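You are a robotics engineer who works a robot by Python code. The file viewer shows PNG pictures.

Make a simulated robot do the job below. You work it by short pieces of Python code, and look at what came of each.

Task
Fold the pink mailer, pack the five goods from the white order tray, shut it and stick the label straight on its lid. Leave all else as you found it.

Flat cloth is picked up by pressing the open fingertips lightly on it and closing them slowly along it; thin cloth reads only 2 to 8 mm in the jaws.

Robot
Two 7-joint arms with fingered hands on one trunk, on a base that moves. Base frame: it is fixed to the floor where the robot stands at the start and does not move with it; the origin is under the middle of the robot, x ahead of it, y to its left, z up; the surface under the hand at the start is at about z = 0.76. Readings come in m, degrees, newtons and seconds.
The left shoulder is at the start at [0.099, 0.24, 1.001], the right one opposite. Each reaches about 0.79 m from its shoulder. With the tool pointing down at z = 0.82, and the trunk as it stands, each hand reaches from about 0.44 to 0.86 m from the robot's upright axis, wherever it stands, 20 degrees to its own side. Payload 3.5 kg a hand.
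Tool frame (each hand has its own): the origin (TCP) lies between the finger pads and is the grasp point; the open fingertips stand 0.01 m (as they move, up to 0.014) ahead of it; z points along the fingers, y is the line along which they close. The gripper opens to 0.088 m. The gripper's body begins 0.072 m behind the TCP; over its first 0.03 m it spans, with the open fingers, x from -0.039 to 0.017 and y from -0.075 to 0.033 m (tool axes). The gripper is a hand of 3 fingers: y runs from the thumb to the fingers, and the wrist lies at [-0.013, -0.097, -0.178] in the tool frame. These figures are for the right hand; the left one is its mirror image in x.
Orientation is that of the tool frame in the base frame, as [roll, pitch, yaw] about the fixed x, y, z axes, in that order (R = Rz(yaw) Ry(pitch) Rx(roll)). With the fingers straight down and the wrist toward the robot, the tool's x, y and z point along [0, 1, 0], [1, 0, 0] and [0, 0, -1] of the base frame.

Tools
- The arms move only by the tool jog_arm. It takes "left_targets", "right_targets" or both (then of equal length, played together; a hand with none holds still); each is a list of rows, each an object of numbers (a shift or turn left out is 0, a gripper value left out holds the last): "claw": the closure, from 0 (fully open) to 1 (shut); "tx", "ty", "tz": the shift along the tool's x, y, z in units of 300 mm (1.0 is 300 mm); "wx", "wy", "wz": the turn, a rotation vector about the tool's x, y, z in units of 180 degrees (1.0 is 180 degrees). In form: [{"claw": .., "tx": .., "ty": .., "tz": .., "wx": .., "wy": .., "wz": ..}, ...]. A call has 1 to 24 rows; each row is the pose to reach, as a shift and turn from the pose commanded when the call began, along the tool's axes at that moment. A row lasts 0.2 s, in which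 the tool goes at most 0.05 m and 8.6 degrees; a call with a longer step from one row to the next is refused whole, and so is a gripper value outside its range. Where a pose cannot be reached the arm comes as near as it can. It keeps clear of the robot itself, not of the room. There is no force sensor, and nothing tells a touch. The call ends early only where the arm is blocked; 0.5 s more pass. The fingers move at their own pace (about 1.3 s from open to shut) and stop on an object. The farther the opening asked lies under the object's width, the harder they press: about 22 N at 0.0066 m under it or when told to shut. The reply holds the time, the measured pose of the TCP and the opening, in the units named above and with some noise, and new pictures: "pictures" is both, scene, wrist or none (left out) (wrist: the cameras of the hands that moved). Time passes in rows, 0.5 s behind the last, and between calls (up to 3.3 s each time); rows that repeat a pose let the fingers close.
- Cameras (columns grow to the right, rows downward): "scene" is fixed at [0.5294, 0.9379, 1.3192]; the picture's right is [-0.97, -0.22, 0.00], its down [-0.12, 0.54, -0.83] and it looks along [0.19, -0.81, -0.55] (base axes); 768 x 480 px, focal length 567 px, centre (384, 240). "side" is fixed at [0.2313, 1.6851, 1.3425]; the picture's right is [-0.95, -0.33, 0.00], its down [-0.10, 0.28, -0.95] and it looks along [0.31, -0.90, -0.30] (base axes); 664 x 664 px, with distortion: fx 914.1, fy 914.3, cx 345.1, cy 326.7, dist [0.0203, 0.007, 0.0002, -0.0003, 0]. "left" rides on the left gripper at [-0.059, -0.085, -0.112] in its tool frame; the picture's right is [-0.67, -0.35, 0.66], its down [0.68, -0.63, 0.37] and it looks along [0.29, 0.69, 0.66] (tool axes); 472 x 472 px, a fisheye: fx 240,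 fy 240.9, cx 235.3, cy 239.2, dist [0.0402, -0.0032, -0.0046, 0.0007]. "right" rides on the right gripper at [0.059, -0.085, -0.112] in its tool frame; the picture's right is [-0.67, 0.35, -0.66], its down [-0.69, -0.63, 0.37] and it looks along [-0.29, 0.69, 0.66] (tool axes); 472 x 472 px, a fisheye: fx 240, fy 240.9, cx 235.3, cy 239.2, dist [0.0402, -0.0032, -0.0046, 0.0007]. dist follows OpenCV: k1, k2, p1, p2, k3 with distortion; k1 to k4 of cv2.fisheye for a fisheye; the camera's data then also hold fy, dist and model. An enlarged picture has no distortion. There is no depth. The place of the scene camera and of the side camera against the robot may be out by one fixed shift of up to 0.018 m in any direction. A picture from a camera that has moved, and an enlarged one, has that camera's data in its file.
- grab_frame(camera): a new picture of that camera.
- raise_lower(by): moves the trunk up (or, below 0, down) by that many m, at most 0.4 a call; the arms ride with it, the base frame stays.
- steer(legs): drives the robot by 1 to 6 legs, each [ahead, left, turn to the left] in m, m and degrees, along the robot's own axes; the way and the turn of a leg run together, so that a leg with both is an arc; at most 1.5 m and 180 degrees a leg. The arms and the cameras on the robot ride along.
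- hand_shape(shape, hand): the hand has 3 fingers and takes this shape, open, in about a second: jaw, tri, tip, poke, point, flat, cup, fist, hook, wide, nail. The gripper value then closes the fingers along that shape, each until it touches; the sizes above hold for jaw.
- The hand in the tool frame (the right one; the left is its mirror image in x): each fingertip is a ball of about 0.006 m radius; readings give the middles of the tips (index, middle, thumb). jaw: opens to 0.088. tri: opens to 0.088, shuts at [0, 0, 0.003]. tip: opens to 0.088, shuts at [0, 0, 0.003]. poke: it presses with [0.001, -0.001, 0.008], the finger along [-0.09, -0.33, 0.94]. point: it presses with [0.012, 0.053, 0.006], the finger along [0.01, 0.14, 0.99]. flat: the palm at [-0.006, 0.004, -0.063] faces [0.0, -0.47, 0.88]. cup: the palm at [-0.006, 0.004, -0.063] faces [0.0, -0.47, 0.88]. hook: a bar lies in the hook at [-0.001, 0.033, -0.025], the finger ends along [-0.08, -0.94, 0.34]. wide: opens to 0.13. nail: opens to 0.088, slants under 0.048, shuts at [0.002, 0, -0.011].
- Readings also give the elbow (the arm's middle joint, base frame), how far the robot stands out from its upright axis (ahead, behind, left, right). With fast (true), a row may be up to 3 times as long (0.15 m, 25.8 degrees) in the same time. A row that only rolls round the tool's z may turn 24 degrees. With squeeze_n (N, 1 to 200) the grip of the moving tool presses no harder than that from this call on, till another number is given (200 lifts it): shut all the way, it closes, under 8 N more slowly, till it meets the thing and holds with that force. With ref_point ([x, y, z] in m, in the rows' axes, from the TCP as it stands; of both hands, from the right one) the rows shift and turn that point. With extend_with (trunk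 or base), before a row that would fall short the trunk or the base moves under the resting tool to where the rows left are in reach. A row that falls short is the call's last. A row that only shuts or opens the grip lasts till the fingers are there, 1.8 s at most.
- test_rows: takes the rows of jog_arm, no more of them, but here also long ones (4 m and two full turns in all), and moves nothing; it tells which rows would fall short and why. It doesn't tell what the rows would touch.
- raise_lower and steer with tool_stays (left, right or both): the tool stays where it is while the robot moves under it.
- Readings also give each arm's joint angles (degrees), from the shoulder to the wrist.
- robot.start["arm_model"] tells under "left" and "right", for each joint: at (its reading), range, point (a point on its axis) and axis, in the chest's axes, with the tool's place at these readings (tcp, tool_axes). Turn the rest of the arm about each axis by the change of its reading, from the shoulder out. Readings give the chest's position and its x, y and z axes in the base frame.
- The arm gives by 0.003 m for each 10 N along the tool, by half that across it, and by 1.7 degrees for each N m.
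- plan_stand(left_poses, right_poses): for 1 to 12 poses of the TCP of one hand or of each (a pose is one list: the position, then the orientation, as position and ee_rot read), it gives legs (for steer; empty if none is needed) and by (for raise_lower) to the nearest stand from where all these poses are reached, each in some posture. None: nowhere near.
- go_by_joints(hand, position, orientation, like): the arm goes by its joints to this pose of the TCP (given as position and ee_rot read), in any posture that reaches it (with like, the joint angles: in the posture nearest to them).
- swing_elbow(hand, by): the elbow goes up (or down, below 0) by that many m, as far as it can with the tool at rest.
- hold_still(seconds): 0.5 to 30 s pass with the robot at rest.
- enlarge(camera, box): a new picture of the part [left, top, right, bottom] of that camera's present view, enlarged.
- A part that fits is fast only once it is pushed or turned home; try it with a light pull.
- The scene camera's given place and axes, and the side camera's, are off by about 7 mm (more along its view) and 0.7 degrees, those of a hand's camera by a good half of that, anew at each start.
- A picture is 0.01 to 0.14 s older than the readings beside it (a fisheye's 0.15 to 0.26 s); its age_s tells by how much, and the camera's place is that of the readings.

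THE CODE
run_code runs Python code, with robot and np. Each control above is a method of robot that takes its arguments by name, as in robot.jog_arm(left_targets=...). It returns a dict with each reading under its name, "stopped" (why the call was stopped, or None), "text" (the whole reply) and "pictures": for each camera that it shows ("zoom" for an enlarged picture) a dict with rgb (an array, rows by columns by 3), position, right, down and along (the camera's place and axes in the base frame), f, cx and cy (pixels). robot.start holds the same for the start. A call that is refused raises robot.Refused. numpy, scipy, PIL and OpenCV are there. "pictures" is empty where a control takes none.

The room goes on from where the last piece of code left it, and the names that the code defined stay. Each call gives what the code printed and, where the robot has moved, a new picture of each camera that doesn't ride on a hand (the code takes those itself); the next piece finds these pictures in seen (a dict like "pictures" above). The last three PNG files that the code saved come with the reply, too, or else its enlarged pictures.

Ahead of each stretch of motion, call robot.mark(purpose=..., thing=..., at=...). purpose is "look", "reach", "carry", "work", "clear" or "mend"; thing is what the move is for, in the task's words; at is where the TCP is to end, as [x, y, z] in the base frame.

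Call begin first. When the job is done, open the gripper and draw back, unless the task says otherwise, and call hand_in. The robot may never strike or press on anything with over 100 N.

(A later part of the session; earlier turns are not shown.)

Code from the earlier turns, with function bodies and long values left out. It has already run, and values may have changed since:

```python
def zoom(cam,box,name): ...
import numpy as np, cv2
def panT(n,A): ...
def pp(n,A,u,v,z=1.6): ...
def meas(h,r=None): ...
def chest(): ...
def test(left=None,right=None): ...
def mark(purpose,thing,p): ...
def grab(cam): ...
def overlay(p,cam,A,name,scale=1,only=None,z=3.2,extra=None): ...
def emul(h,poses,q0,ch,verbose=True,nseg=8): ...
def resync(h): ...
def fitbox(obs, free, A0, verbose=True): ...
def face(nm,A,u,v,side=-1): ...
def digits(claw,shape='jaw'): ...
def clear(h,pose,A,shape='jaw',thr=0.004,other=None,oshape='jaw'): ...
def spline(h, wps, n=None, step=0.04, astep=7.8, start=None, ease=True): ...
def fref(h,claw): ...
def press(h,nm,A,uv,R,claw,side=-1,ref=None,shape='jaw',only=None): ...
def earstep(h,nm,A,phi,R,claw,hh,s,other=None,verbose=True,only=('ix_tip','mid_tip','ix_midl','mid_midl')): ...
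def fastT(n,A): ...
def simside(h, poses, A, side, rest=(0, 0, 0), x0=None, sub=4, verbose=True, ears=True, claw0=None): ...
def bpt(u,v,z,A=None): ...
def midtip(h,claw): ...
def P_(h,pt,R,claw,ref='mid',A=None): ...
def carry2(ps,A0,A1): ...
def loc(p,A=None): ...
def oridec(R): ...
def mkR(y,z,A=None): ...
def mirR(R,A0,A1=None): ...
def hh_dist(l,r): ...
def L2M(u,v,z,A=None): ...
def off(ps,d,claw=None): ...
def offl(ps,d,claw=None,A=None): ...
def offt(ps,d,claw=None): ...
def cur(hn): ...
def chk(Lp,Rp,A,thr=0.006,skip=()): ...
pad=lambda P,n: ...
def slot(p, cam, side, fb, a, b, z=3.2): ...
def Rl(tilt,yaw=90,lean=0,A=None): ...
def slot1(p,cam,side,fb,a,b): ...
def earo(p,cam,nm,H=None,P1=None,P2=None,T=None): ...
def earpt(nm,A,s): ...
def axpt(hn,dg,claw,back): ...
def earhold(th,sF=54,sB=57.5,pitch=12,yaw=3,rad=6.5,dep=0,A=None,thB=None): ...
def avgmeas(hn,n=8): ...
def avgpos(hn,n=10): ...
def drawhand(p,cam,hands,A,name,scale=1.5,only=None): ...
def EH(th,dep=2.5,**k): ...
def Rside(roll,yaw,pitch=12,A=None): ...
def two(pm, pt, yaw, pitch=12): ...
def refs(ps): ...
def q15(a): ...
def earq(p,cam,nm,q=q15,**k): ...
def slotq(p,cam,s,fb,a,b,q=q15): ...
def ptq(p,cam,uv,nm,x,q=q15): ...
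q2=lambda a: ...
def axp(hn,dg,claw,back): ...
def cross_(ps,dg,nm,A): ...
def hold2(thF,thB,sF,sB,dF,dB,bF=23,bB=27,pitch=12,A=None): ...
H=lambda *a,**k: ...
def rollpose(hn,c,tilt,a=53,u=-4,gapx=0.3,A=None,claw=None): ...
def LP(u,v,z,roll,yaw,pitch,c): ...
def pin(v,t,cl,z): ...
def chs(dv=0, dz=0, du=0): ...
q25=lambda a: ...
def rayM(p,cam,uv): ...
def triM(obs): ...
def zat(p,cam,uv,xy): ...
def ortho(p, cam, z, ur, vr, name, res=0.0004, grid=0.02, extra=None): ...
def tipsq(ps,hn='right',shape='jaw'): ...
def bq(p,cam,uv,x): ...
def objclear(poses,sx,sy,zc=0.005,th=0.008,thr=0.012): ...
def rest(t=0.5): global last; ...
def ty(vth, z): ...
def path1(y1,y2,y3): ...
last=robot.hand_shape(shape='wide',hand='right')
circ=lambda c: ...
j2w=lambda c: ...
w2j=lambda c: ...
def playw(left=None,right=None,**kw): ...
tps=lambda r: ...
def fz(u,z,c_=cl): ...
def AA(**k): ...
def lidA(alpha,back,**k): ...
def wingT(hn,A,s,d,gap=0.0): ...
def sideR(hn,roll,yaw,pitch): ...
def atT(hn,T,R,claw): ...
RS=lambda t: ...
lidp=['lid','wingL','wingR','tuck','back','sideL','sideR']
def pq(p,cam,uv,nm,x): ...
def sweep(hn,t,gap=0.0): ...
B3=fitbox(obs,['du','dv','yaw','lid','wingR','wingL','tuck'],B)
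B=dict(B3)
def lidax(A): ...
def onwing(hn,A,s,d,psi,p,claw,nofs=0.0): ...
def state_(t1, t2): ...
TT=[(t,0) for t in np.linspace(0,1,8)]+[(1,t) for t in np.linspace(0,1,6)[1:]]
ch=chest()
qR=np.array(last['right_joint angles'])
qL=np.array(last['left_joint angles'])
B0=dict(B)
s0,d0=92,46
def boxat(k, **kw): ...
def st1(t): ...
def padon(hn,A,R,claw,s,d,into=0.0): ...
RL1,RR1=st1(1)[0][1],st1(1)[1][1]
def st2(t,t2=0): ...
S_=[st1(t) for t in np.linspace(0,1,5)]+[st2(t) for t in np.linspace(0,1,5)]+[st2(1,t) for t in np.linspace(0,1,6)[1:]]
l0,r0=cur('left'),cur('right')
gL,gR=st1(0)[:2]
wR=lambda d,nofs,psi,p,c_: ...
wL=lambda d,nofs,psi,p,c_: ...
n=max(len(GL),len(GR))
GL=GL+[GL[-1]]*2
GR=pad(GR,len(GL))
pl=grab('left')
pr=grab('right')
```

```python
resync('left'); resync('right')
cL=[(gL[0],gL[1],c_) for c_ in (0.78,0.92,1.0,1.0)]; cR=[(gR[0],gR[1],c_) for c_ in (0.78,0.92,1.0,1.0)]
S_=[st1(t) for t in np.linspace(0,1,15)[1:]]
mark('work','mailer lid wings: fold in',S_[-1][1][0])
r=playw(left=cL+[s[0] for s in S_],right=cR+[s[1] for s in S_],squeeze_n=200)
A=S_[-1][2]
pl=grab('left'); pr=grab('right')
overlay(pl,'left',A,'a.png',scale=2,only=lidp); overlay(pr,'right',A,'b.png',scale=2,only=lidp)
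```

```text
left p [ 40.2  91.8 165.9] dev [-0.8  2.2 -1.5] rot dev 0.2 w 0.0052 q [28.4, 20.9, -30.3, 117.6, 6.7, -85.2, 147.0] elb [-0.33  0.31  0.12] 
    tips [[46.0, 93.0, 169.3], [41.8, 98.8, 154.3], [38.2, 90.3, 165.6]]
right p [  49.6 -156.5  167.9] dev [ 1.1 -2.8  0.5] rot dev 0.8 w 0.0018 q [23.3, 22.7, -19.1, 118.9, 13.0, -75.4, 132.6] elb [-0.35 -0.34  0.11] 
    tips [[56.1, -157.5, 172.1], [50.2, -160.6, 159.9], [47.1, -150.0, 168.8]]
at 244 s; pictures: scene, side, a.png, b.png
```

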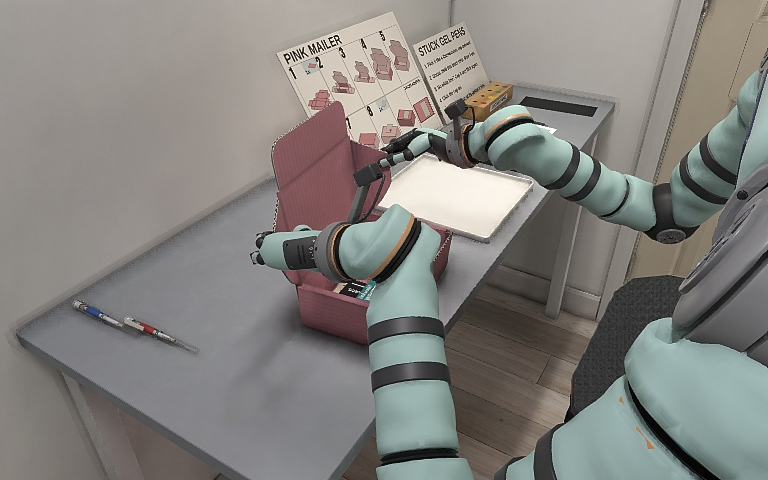

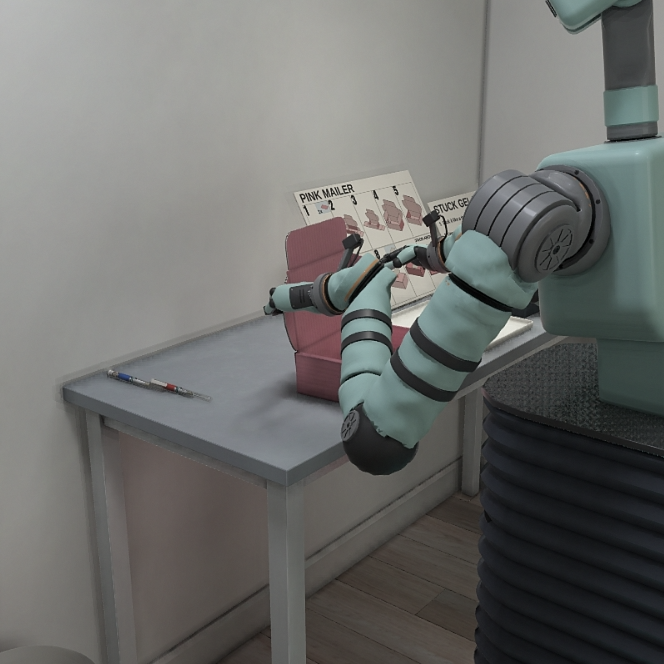

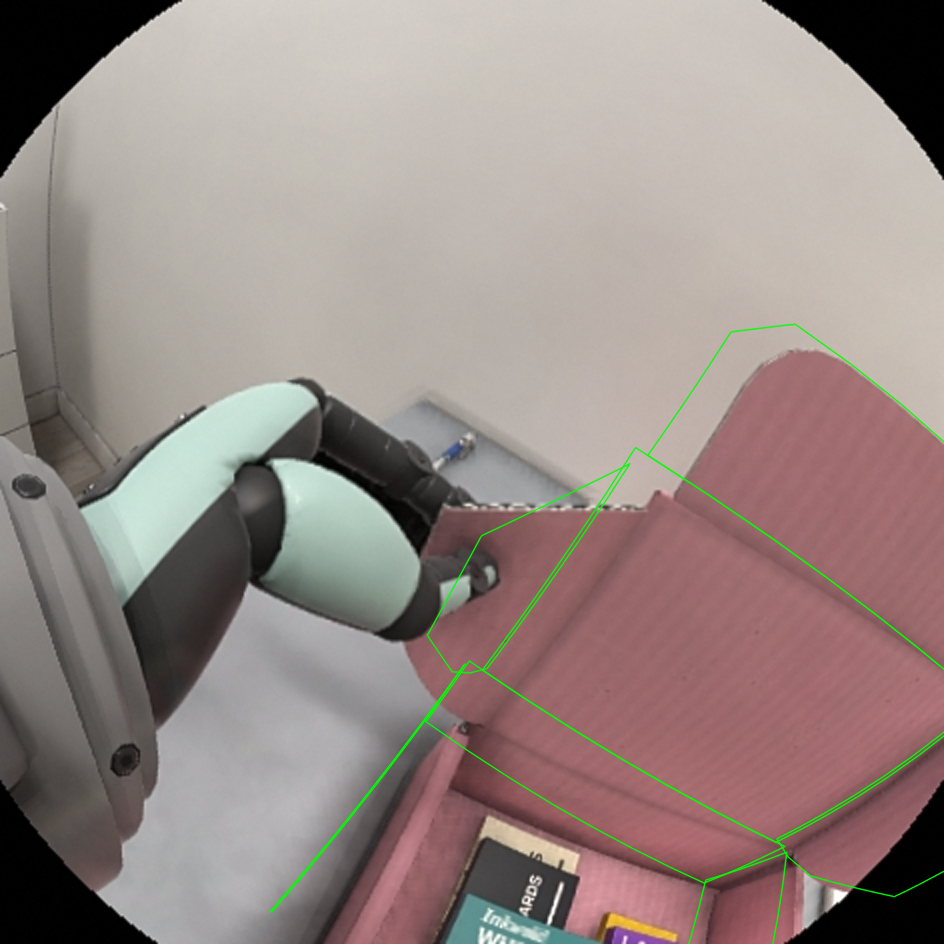

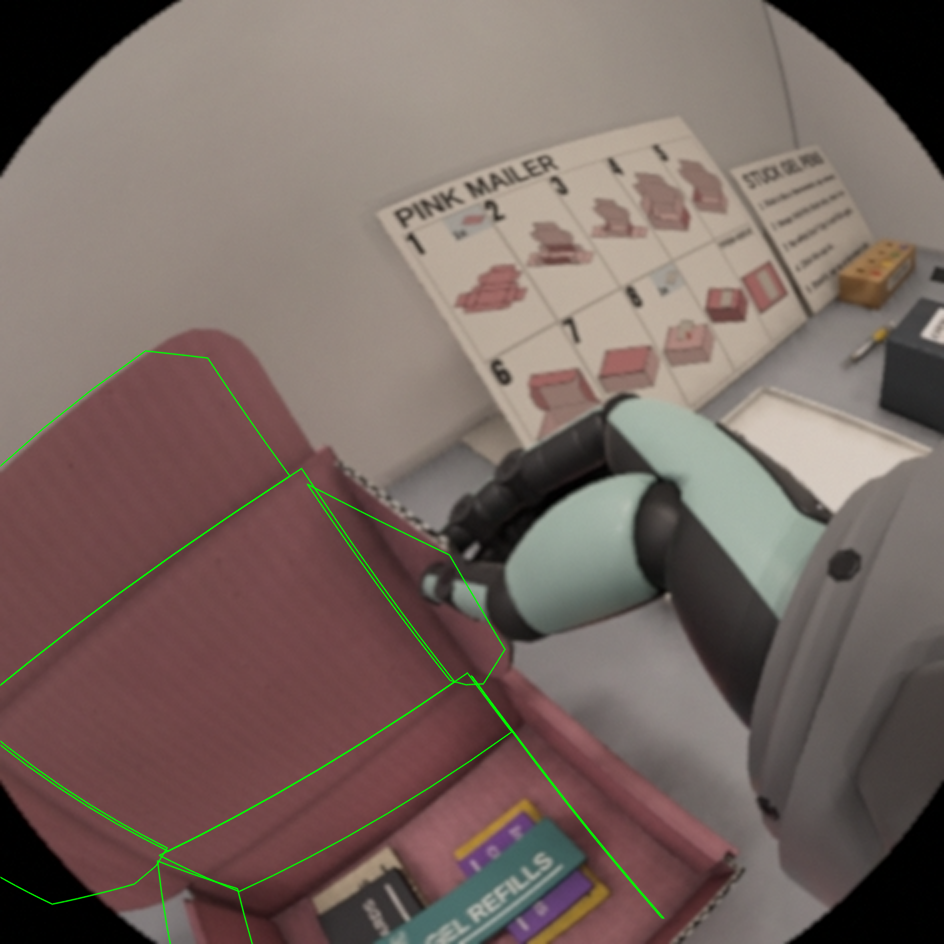

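```python
psc=zoom('scene',[240,90,480,360],'c.png')
obs=pq(pl,'left',(443,508),'wingL',(247.5,159,3.2))+pq(pl,'left',(657,493),'lid',(275.5,100,3.2))+pq(pl,'left',(466,730),'back',(139,104,1.6))\
 +pq(pr,'right',(448,548),'wingR',(247.5,-159,3.2))+pq(pr,'right',(329,448),'lid',(275.5,-100,3.2))+pq(pr,'right',(738,868),'front',(-138.5,-108,1.6))+pq(pr,'right',(190,897),'back',(139,104,1.6))
B3=fitbox(obs,['du','dv','yaw','lid','wingR','wingL'],A)
lidq=lidp+['front']
overlay(pl,'left',B3,'a.png',scale=2,only=lidq); overlay(pr,'right',B3,'b.png',scale=2,only=lidq); overlay(psc,'scene',B3,'c.png',scale=1.5,only=lidq)
for hn,nm in (('left','wingL'),('right','wingR')):
    Rw,tw=panT(nm,B3); p_,R_=meas(hn); print(hn,[np.round(((p_+R_@np.array(t_))*1000-tw)@Rw-[139,100*(1 if hn=='left' else -1),1.6],1).tolist() for t_ in last[hn+'_fingertips']])
```

```text
{'du': -12.7, 'dv': -58.5, 'yaw': 9.5, 'front': 85.3, 'eFL': 90, 'eFR': 90, 'back': 84.6, 'dz': 0, 'pitch': 0, 'lid': -3.1, 'eBL': 90, 'wingR': 82.8, 'wingL': 18.2, 'eBR': 90, 'sideR': 90, 'spineR': 90, 'rollR': 90, 'sideL': 90, 'spineL': 90, 'rollL': 90, 'tuck': 1} [-1.5 -0.1 -0.6  2.3  2.9 -1.1 -0.9 -1.  -1.7  0.6  2.4  0.8 -1.  -2.2]
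left [[98.9, 40.3, -4.5], [83.5, 46.7, -5.7], [94.0, 41.4, 3.0]]
right [[97.0, -40.5, -4.0], [84.0, -45.2, -5.5], [92.6, -46.5, 5.8]]
at 244 s; pictures: a.png, b.png, c.png
```

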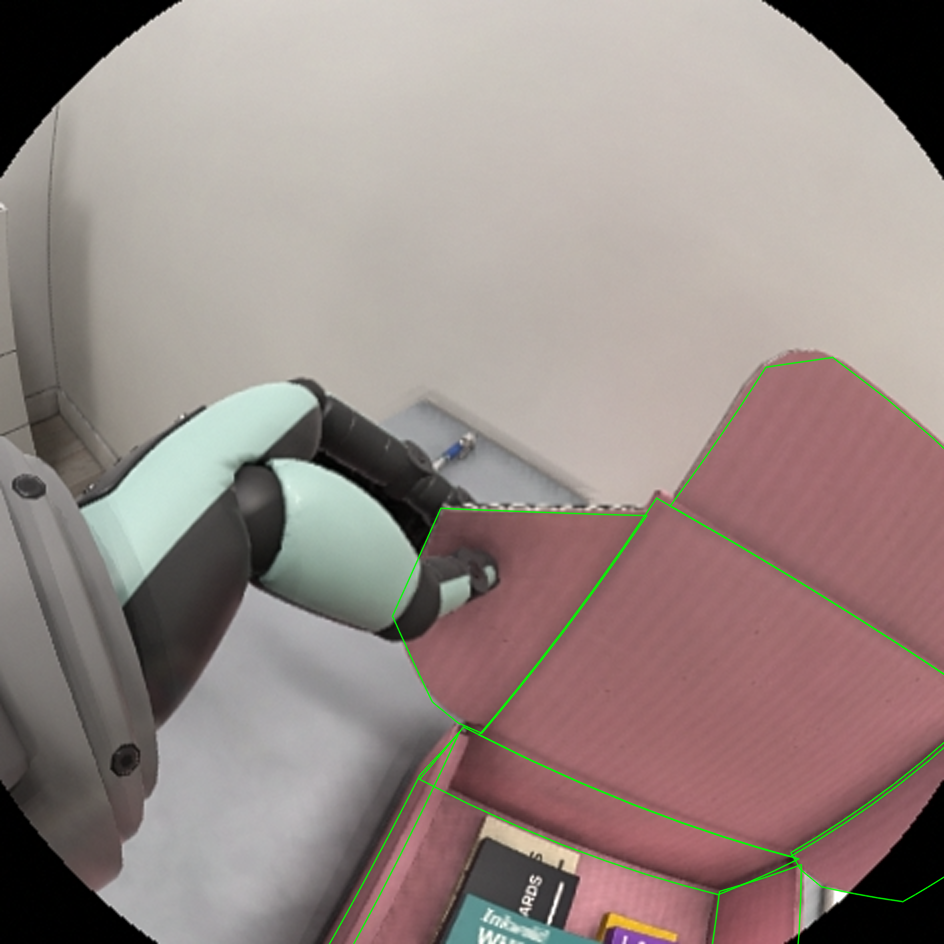

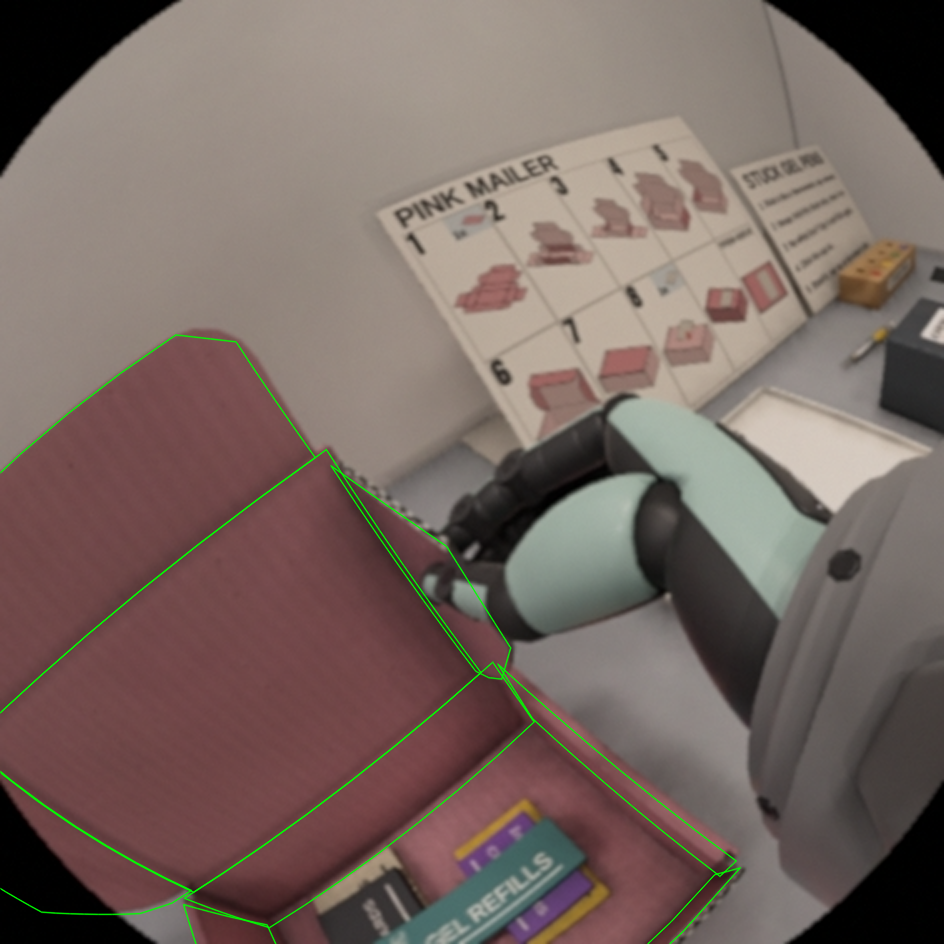

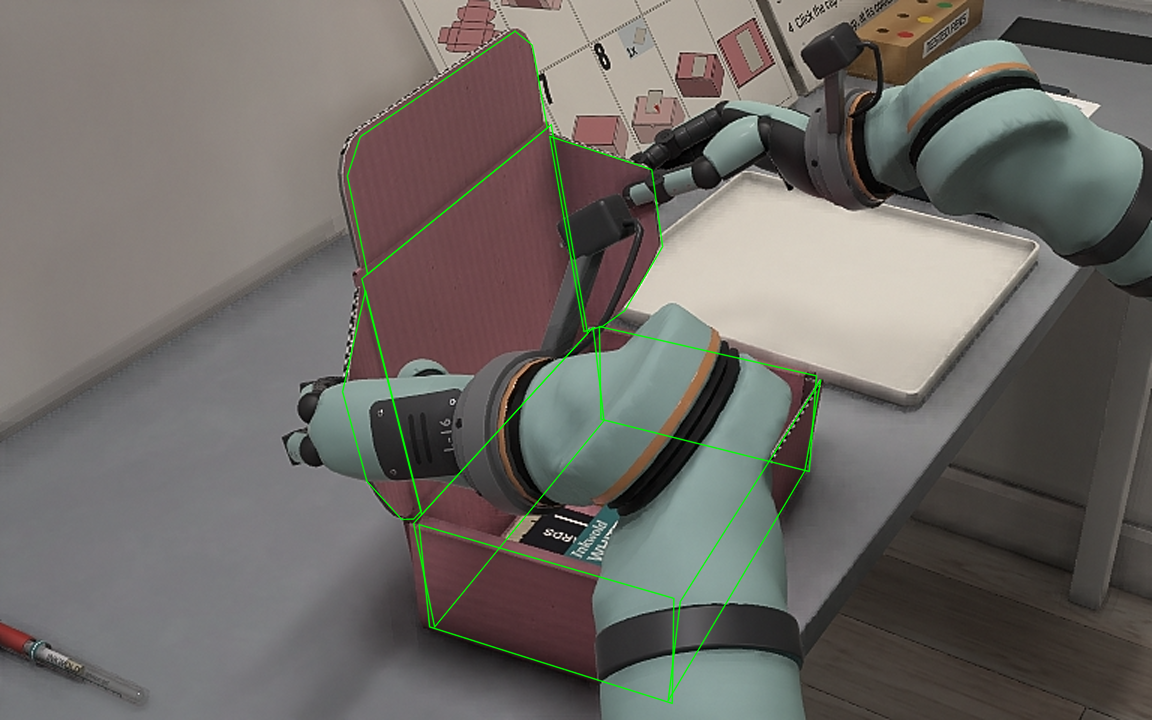

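```python
resync('left'); resync('right')
A=lidA(96,84.6,**boxat(0.7,wingL=76,wingR=76))
eL=onwing('left',A,s0,44,56,22,1.0); eR=onwing('right',A,s0,44,52,22,1.0)
print(np.round(cur('left')[0]*1000),np.round(eL[0]*1000),np.round(cur('right')[0]*1000),np.round(eR[0]*1000),hh_dist(eL,eR))
eL=(np.r_[eL[0][:2],cur('left')[0][2]],eL[1],1.0); eR=(np.r_[eR[0][:2],cur('right')[0][2]],eR[1],1.0)
PL=spline('left',[eL],n=7); PR=spline('right',[eR],n=7)
t=test(left=PL,right=PR)
r=playw(left=PL,right=PR)
pl=grab('left'); pr=grab('right')
overlay(pl,'left',A,'a.png',scale=2,only=lidq); overlay(pr,'right',A,'b.png',scale=2,only=lidq)
```

```text
[ 40.  92. 166.] [ 52.  79. 169.] [  50. -157.  168.] [  57. -145.  168.] (136, 'cam', 'cam')
every row is in reach
left fingertips at the last pose, as now bent (base frame): [[0.793, 0.371, 0.931], [0.789, 0.378, 0.916], [0.783, 0.37, 0.927]]
right fingertips at the last pose, as now bent (base frame): [[0.718, 0.164, 0.933], [0.711, 0.164, 0.919], [0.713, 0.176, 0.93]]
left p [ 52.6  76.8 168.4] dev [ 0.3 -2.1  2.5] rot dev 0.4 w 0.0049 q [31.2, 13.7, -29.8, 113.0, 3.3, -92.0, 149.0] elb [-0.32  0.27  0.11] 
    tips [[58.3, 78.5, 171.6], [51.5, 81.3, 159.3], [51.4, 71.0, 170.0]]
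right p [  56.6 -144.9  167.9] dev [-0.4  0.2  0. ] rot dev 0.5 w 0.0024 q [25.8, 19.2, -20.0, 117.0, 11.8, -80.6, 134.8] elb [-0.34 -0.33  0.11] 
    tips [[63.2, -146.3, 171.9], [56.8, -149.2, 158.6], [55.8, -137.7, 169.1]]
at 245 s; pictures: scene, side, a.png, b.png
```

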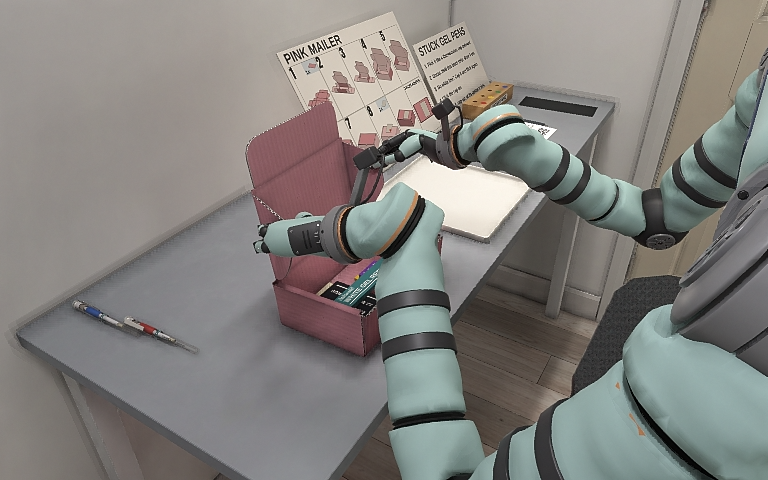

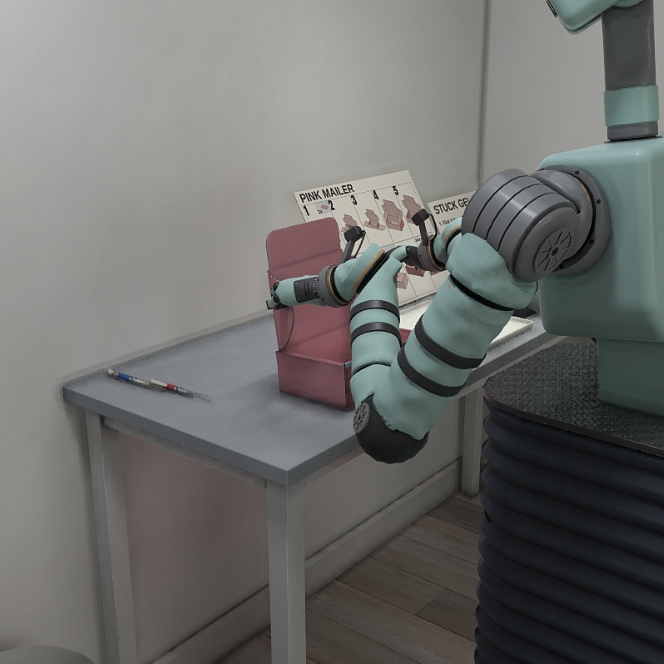

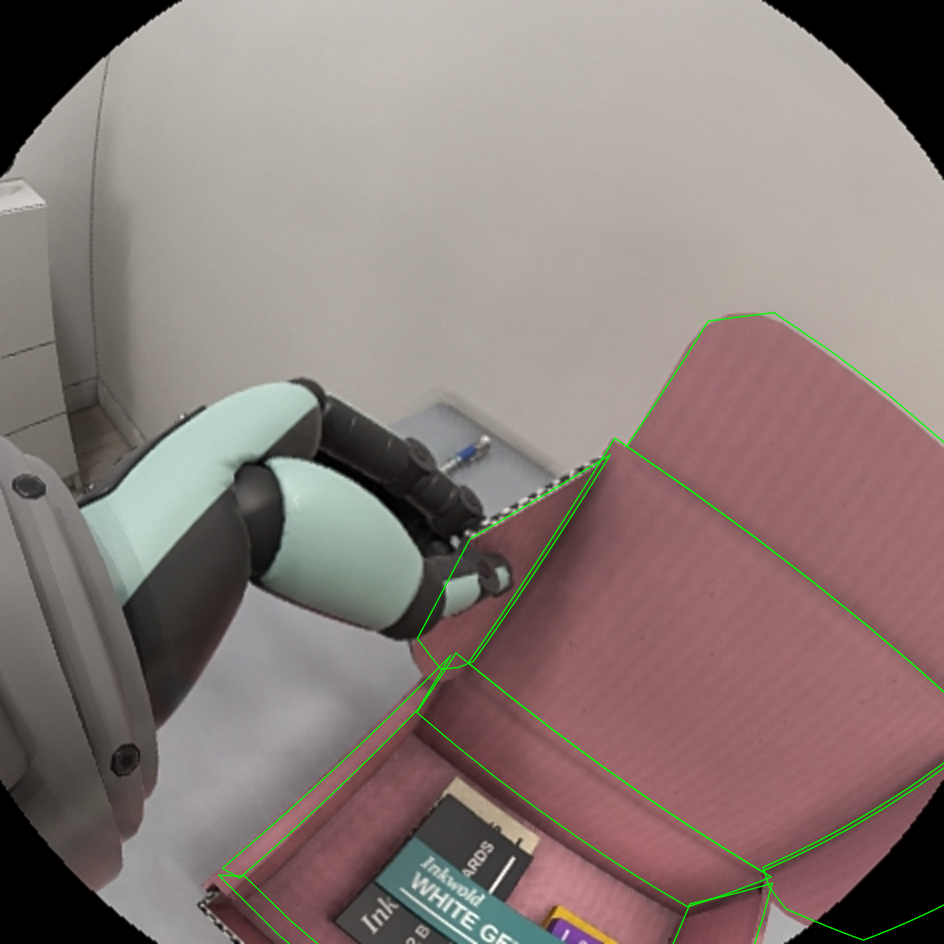

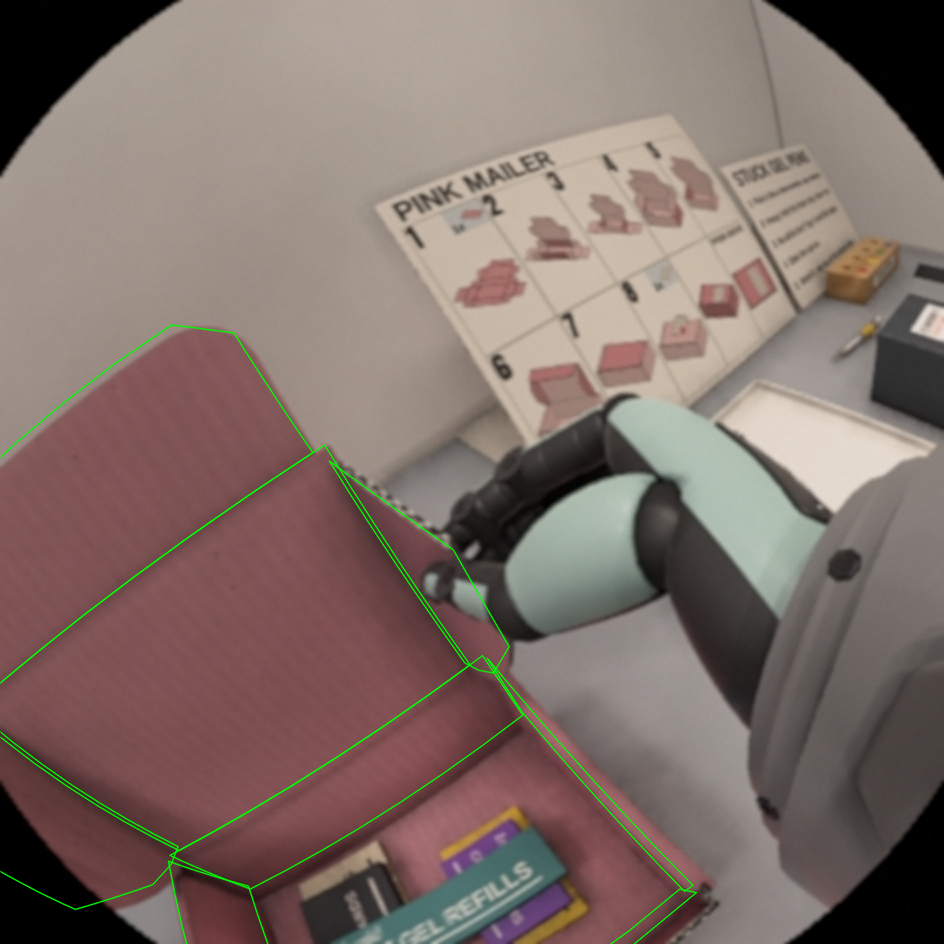

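```python
resync('left'); resync('right')
RL1=onwing('left',A,s0,44,54,22,1.0)[1]; RR1=cur('right')[1]
def st3(t,al):
    w=77+24*t; cl_=max(0.66,1-0.34*t/0.75); t2=(98-al)/55
    A=lidA(al,np.interp(t2,[0,0.3,1],[84.6,87,87]),**boxat(0.65+0.1*t+0.25*t2,wingL=w,wingR=w))
    return padon('left',A,RL1,cl_,91,43),padon('right',A,RR1,cl_,91,43),A
S_=[st3(t,98-2*t) for t in np.linspace(0,1,6)]+[st3(1,al) for al in (92,88,84)]
print([np.round((s[0][0]-cur('left')[0])*1000).tolist() for s in S_]); print([np.round((s[1][0]-cur('right')[0])*1000).tolist() for s in S_])
S2=[st3(1,al) for al in (75,65,55,43)]
chk([s[0] for s in S_+S2],[s[1] for s in S_+S2],[s[2] for s in S_+S2],thr=0.012)
print([{k:v for k,v in clear('left',s[0],s[2],thr=0.01).items() if k.startswith('th')} for s in S_],[hh_dist(s[0],s[1])[0] for s in S_])
t=test(left=[s[0] for s in S_+S2],right=[s[1] for s in S_+S2])
```

```text
[[-1.0, 6.0, 1.0], [-4.0, -1.0, 1.0], [-6.0, -8.0, 2.0], [-9.0, -15.0, 2.0], [-10.0, -21.0, 2.0], [-10.0, -25.0, 1.0], [-16.0, -25.0, -1.0], [-22.0, -25.0, -4.0], [-27.0, -25.0, -8.0]]
[[1.0, -3.0, 2.0], [-3.0, 3.0, 2.0], [-6.0, 9.0, 2.0], [-9.0, 16.0, 2.0], [-11.0, 22.0, 2.0], [-11.0, 25.0, 2.0], [-18.0, 25.0, -1.0], [-24.0, 24.0, -4.0], [-30.0, 24.0, -7.0]]
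0 L [ 45 115 170] wingL:th_tip -6 | R [  45 -115  170] wingR:th_tip -6 | 
1 L [ 40 109 170] wingL:th_tip -1 | R [  40 -109  170] wingR:th_tip -1 | 
2 L [ 36 102 170] wingL:ix_tip 0 | R [  36 -102  170] wingR:ix_tip 0 | 
3 L [ 32  95 170] wingL:ix_tip 0 | R [ 32 -96 170] wingR:ix_tip 0 | 
4 L [ 29  89 170] wingL:ix_tip 0 | R [ 29 -90 170] wingR:ix_tip 0 | 
5 L [ 28  86 170] wingL:ix_tip 0 | R [ 28 -86 170] wingR:ix_tip 0 | 
6 L [ 21  86 167] wingL:ix_tip 0 | R [ 20 -86 167] wingR:ix_tip 0 | 
7 L [ 14  86 164] wingL:ix_tip 0 | R [ 13 -87 164] wingR:ix_tip 0 | 
8 L [  7  86 161] wingL:ix_tip 0 | R [  6 -87 161] wingR:ix_tip 0 | 
9 L [ -6  86 151] wingL:ix_tip 0 | R [ -7 -87 151] wingR:ix_tip 0 | 
10 L [-18  86 139] wingL:ix_tip 0 | R [-19 -87 139] wingR:ix_tip 0 | 
11 L [-28  86 124] wingL:ix_tip 0 | R [-29 -87 124] wingR:ix_tip 0 | 
12 L [-36  86 105] wingL:ix_tip 0 | R [-37 -87 105] wingR:ix_tip 0 | 
[{'th_prox/wingL': -2, 'th_tip/wingL': -6}, {'th_prox/wingL': 2, 'th_tip/wingL': -1}, {'th_prox/wingL': 8, 'th_tip/wingL': 6}, {}, {}, {}, {}, {}, {}] [147, 134, 121, 107, 95, 88, 88, 89, 89]
every row is in reach
left fingertips at the last pose, as now bent (base frame): [[0.728, 0.368, 0.867], [0.723, 0.373, 0.855], [0.718, 0.364, 0.865]]
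right fingertips at the last pose, as now bent (base frame): [[0.666, 0.208, 0.869], [0.659, 0.208, 0.856], [0.661, 0.218, 0.866]]
at 245 s; pictures: scene, side
```

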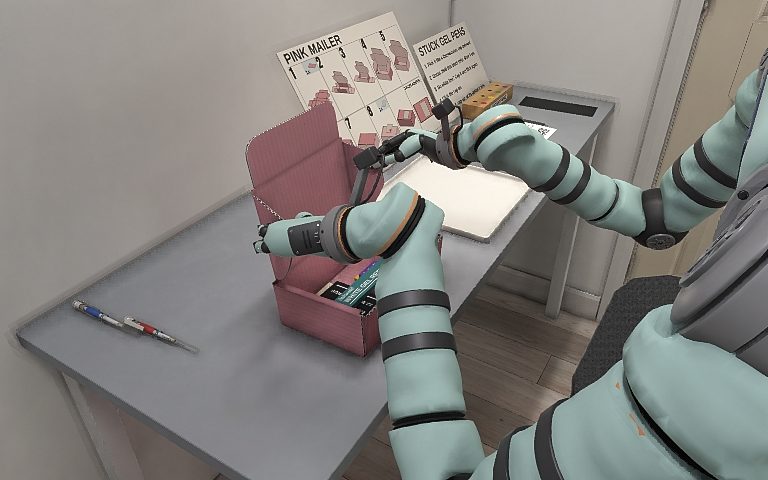

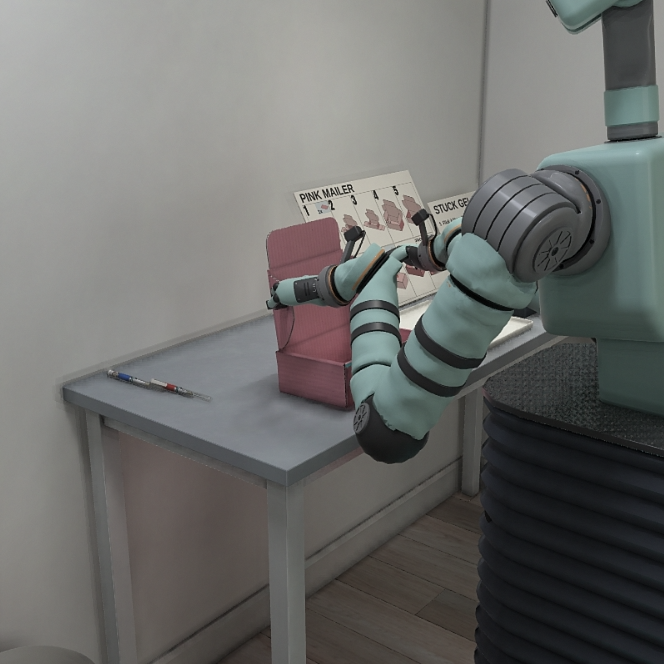

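```python
mark('work','mailer lid: wings in, lid down',S2[-1][1][0])
S_=[st3(t,98-2*t) for t in np.linspace(0.2,1,6)]+[st3(1,al) for al in (92,88,84)]
r=playw(left=[s[0] for s in S_],right=[s[1] for s in S_])
A=S_[-1][2]
pl=grab('left'); pr=grab('right')
overlay(pl,'left',A,'a.png',scale=2,only=lidq); overlay(pr,'right',A,'b.png',scale=2,only=lidq)
psc=zoom('scene',[240,110,480,370],'c.png'); overlay(psc,'scene',A,'c.png',scale=1.5,only=lidq)
```

```text
left p [ 25.2  50.5 160. ] dev [-0.2 -1.2 -0.8] rot dev 0.1 w 0.0304 q [29.0, 12.3, -34.4, 115.7, 1.1, -93.6, 150.8] elb [-0.33  0.26  0.11] 
    tips [[42.4, 64.8, 161.8], [35.5, 68.5, 148.8], [13.8, 31.6, 160.4]]
right p [  26.1 -117.4  159.8] dev [-0.7  3.5 -1.1] rot dev 0.2 w 0.0297 q [22.2, 16.1, -24.1, 121.0, 7.0, -82.9, 136.6] elb [-0.36 -0.31  0.1 ] 
    tips [[44.1, -130.6, 161.3], [37.6, -133.5, 149.7], [14.5, -99.6, 160.9]]
at 248 s; pictures: scene, side, a.png, b.png, c.png
```

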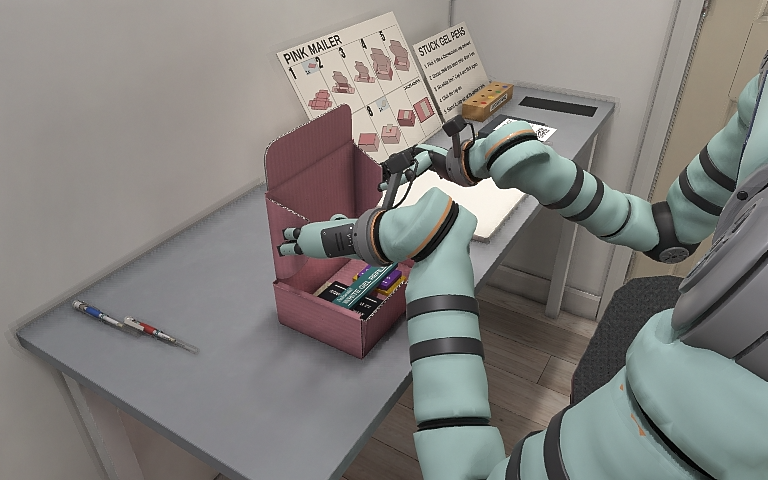

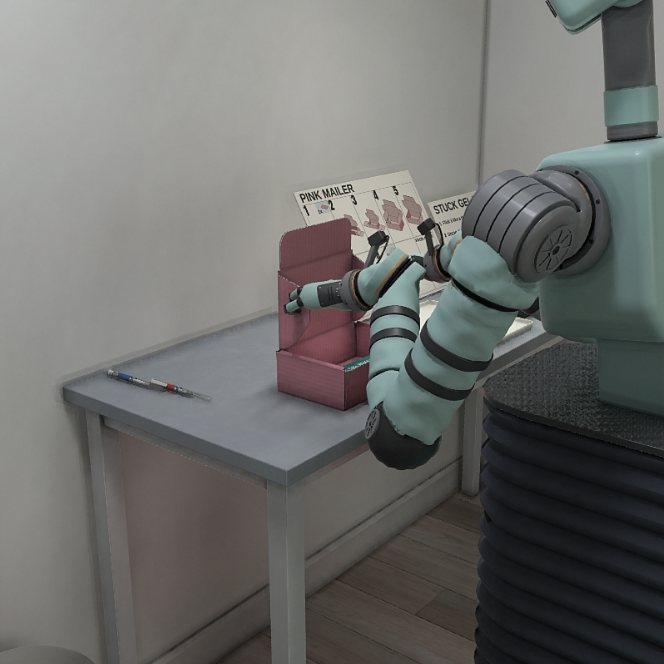

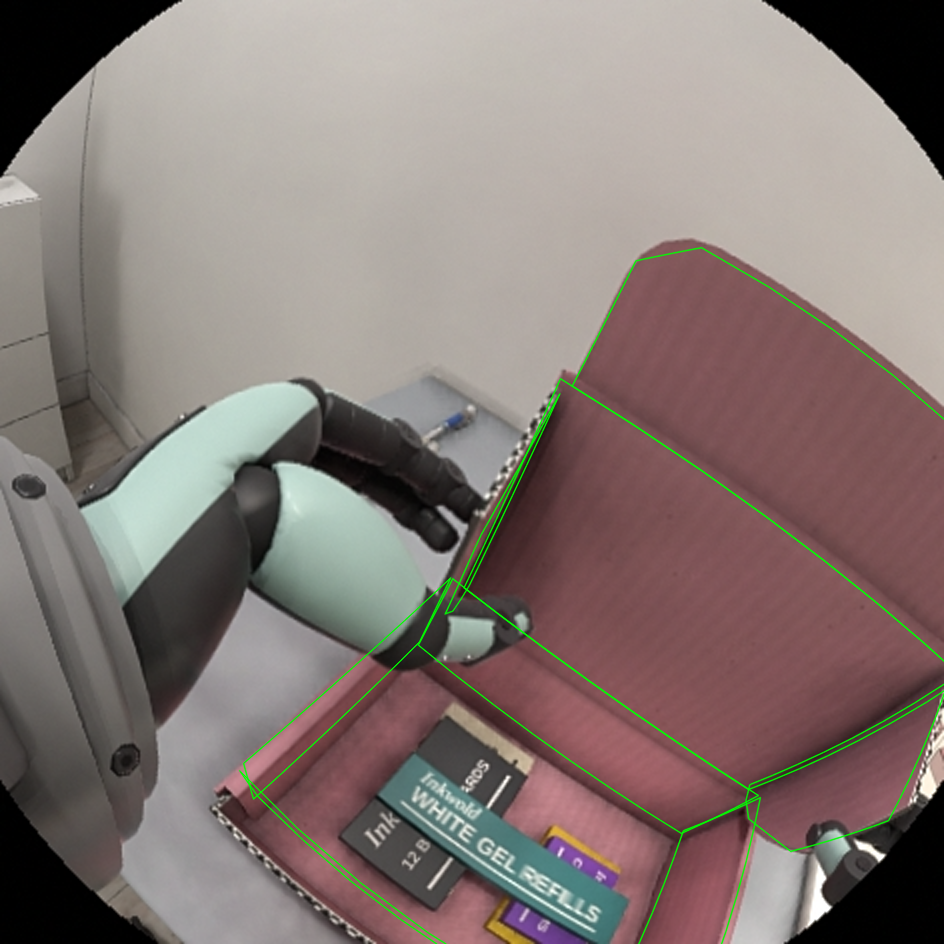

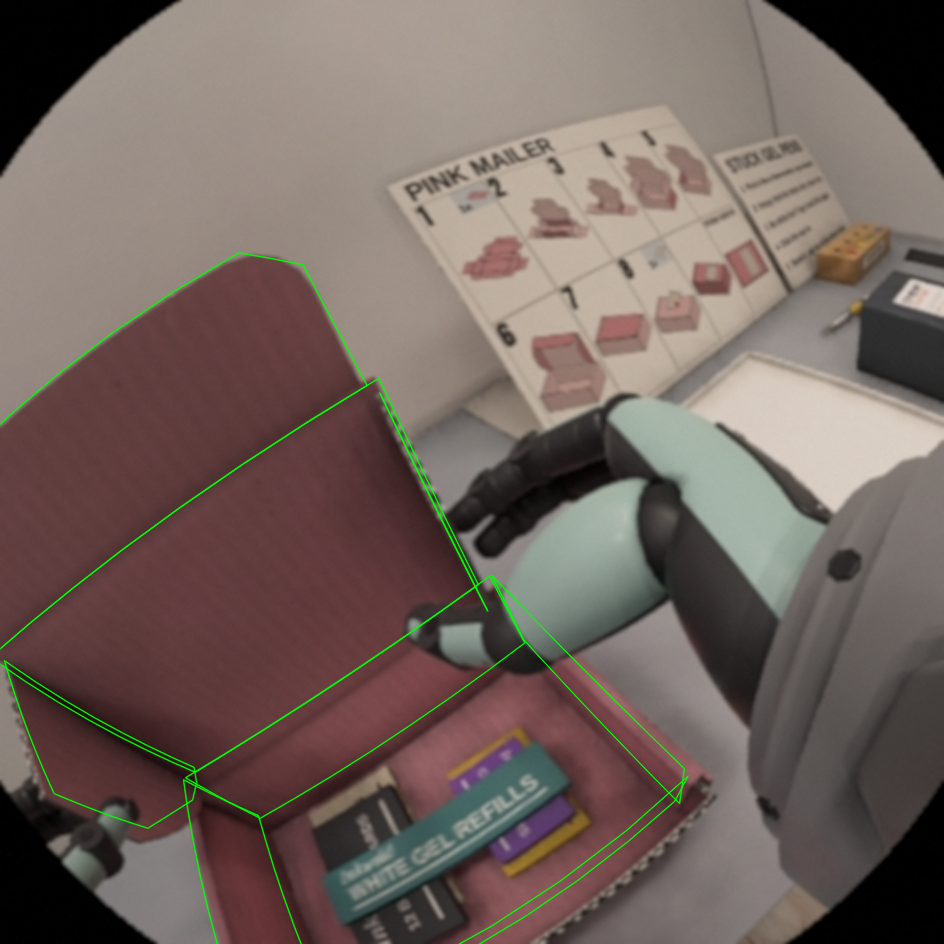

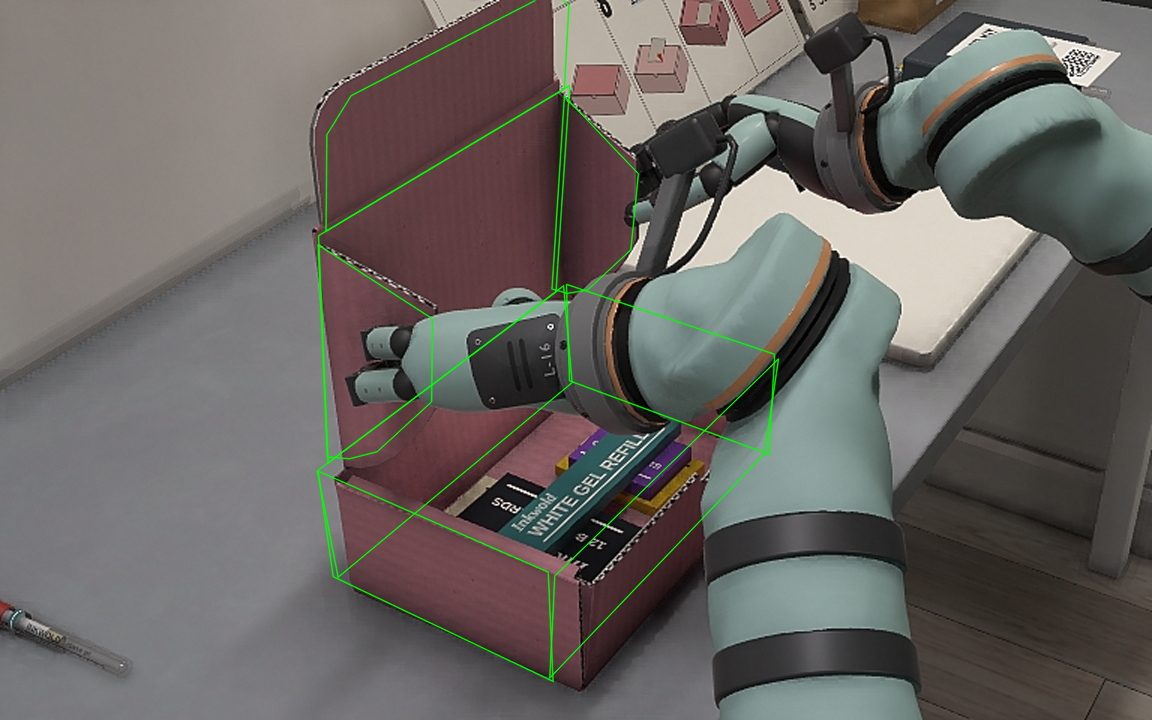

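```python
S_=[st3(1,al) for al in (80,76,72,68,64,61)]
r=playw(left=[s[0] for s in S_],right=[s[1] for s in S_])
A=S_[-1][2]
pl=grab('left'); pr=grab('right')
overlay(pl,'left',A,'a.png',scale=2,only=lidq); overlay(pr,'right',A,'b.png',scale=2,only=lidq)
psc=zoom('scene',[240,110,480,370],'c.png'); overlay(psc,'scene',A,'c.png',scale=1.5,only=lidq)
```

```text
left p [  1.   48.9 131.3] dev [-1.4 -2.5 -1.8] rot dev 0.1 w 0.0304 q [24.0, 13.2, -37.9, 116.5, -4.3, -90.4, 153.0] elb [-0.35  0.27  0.1 ] 
    tips [[18.2, 63.2, 133.1], [11.3, 66.8, 120.1], [-10.3, 29.9, 131.7]]
right p [   4.7 -118.4  132.2] dev [ 2.4  3.7 -0.9] rot dev 0.2 w 0.0286 q [16.5, 16.9, -26.7, 122.3, 1.7, -78.5, 137.6] elb [-0.39 -0.32  0.09] 
    tips [[21.6, -130.2, 133.4], [16.3, -134.5, 122.1], [-6.9, -100.5, 133.3]]
at 250 s; pictures: scene, side, a.png, b.png, c.png
```

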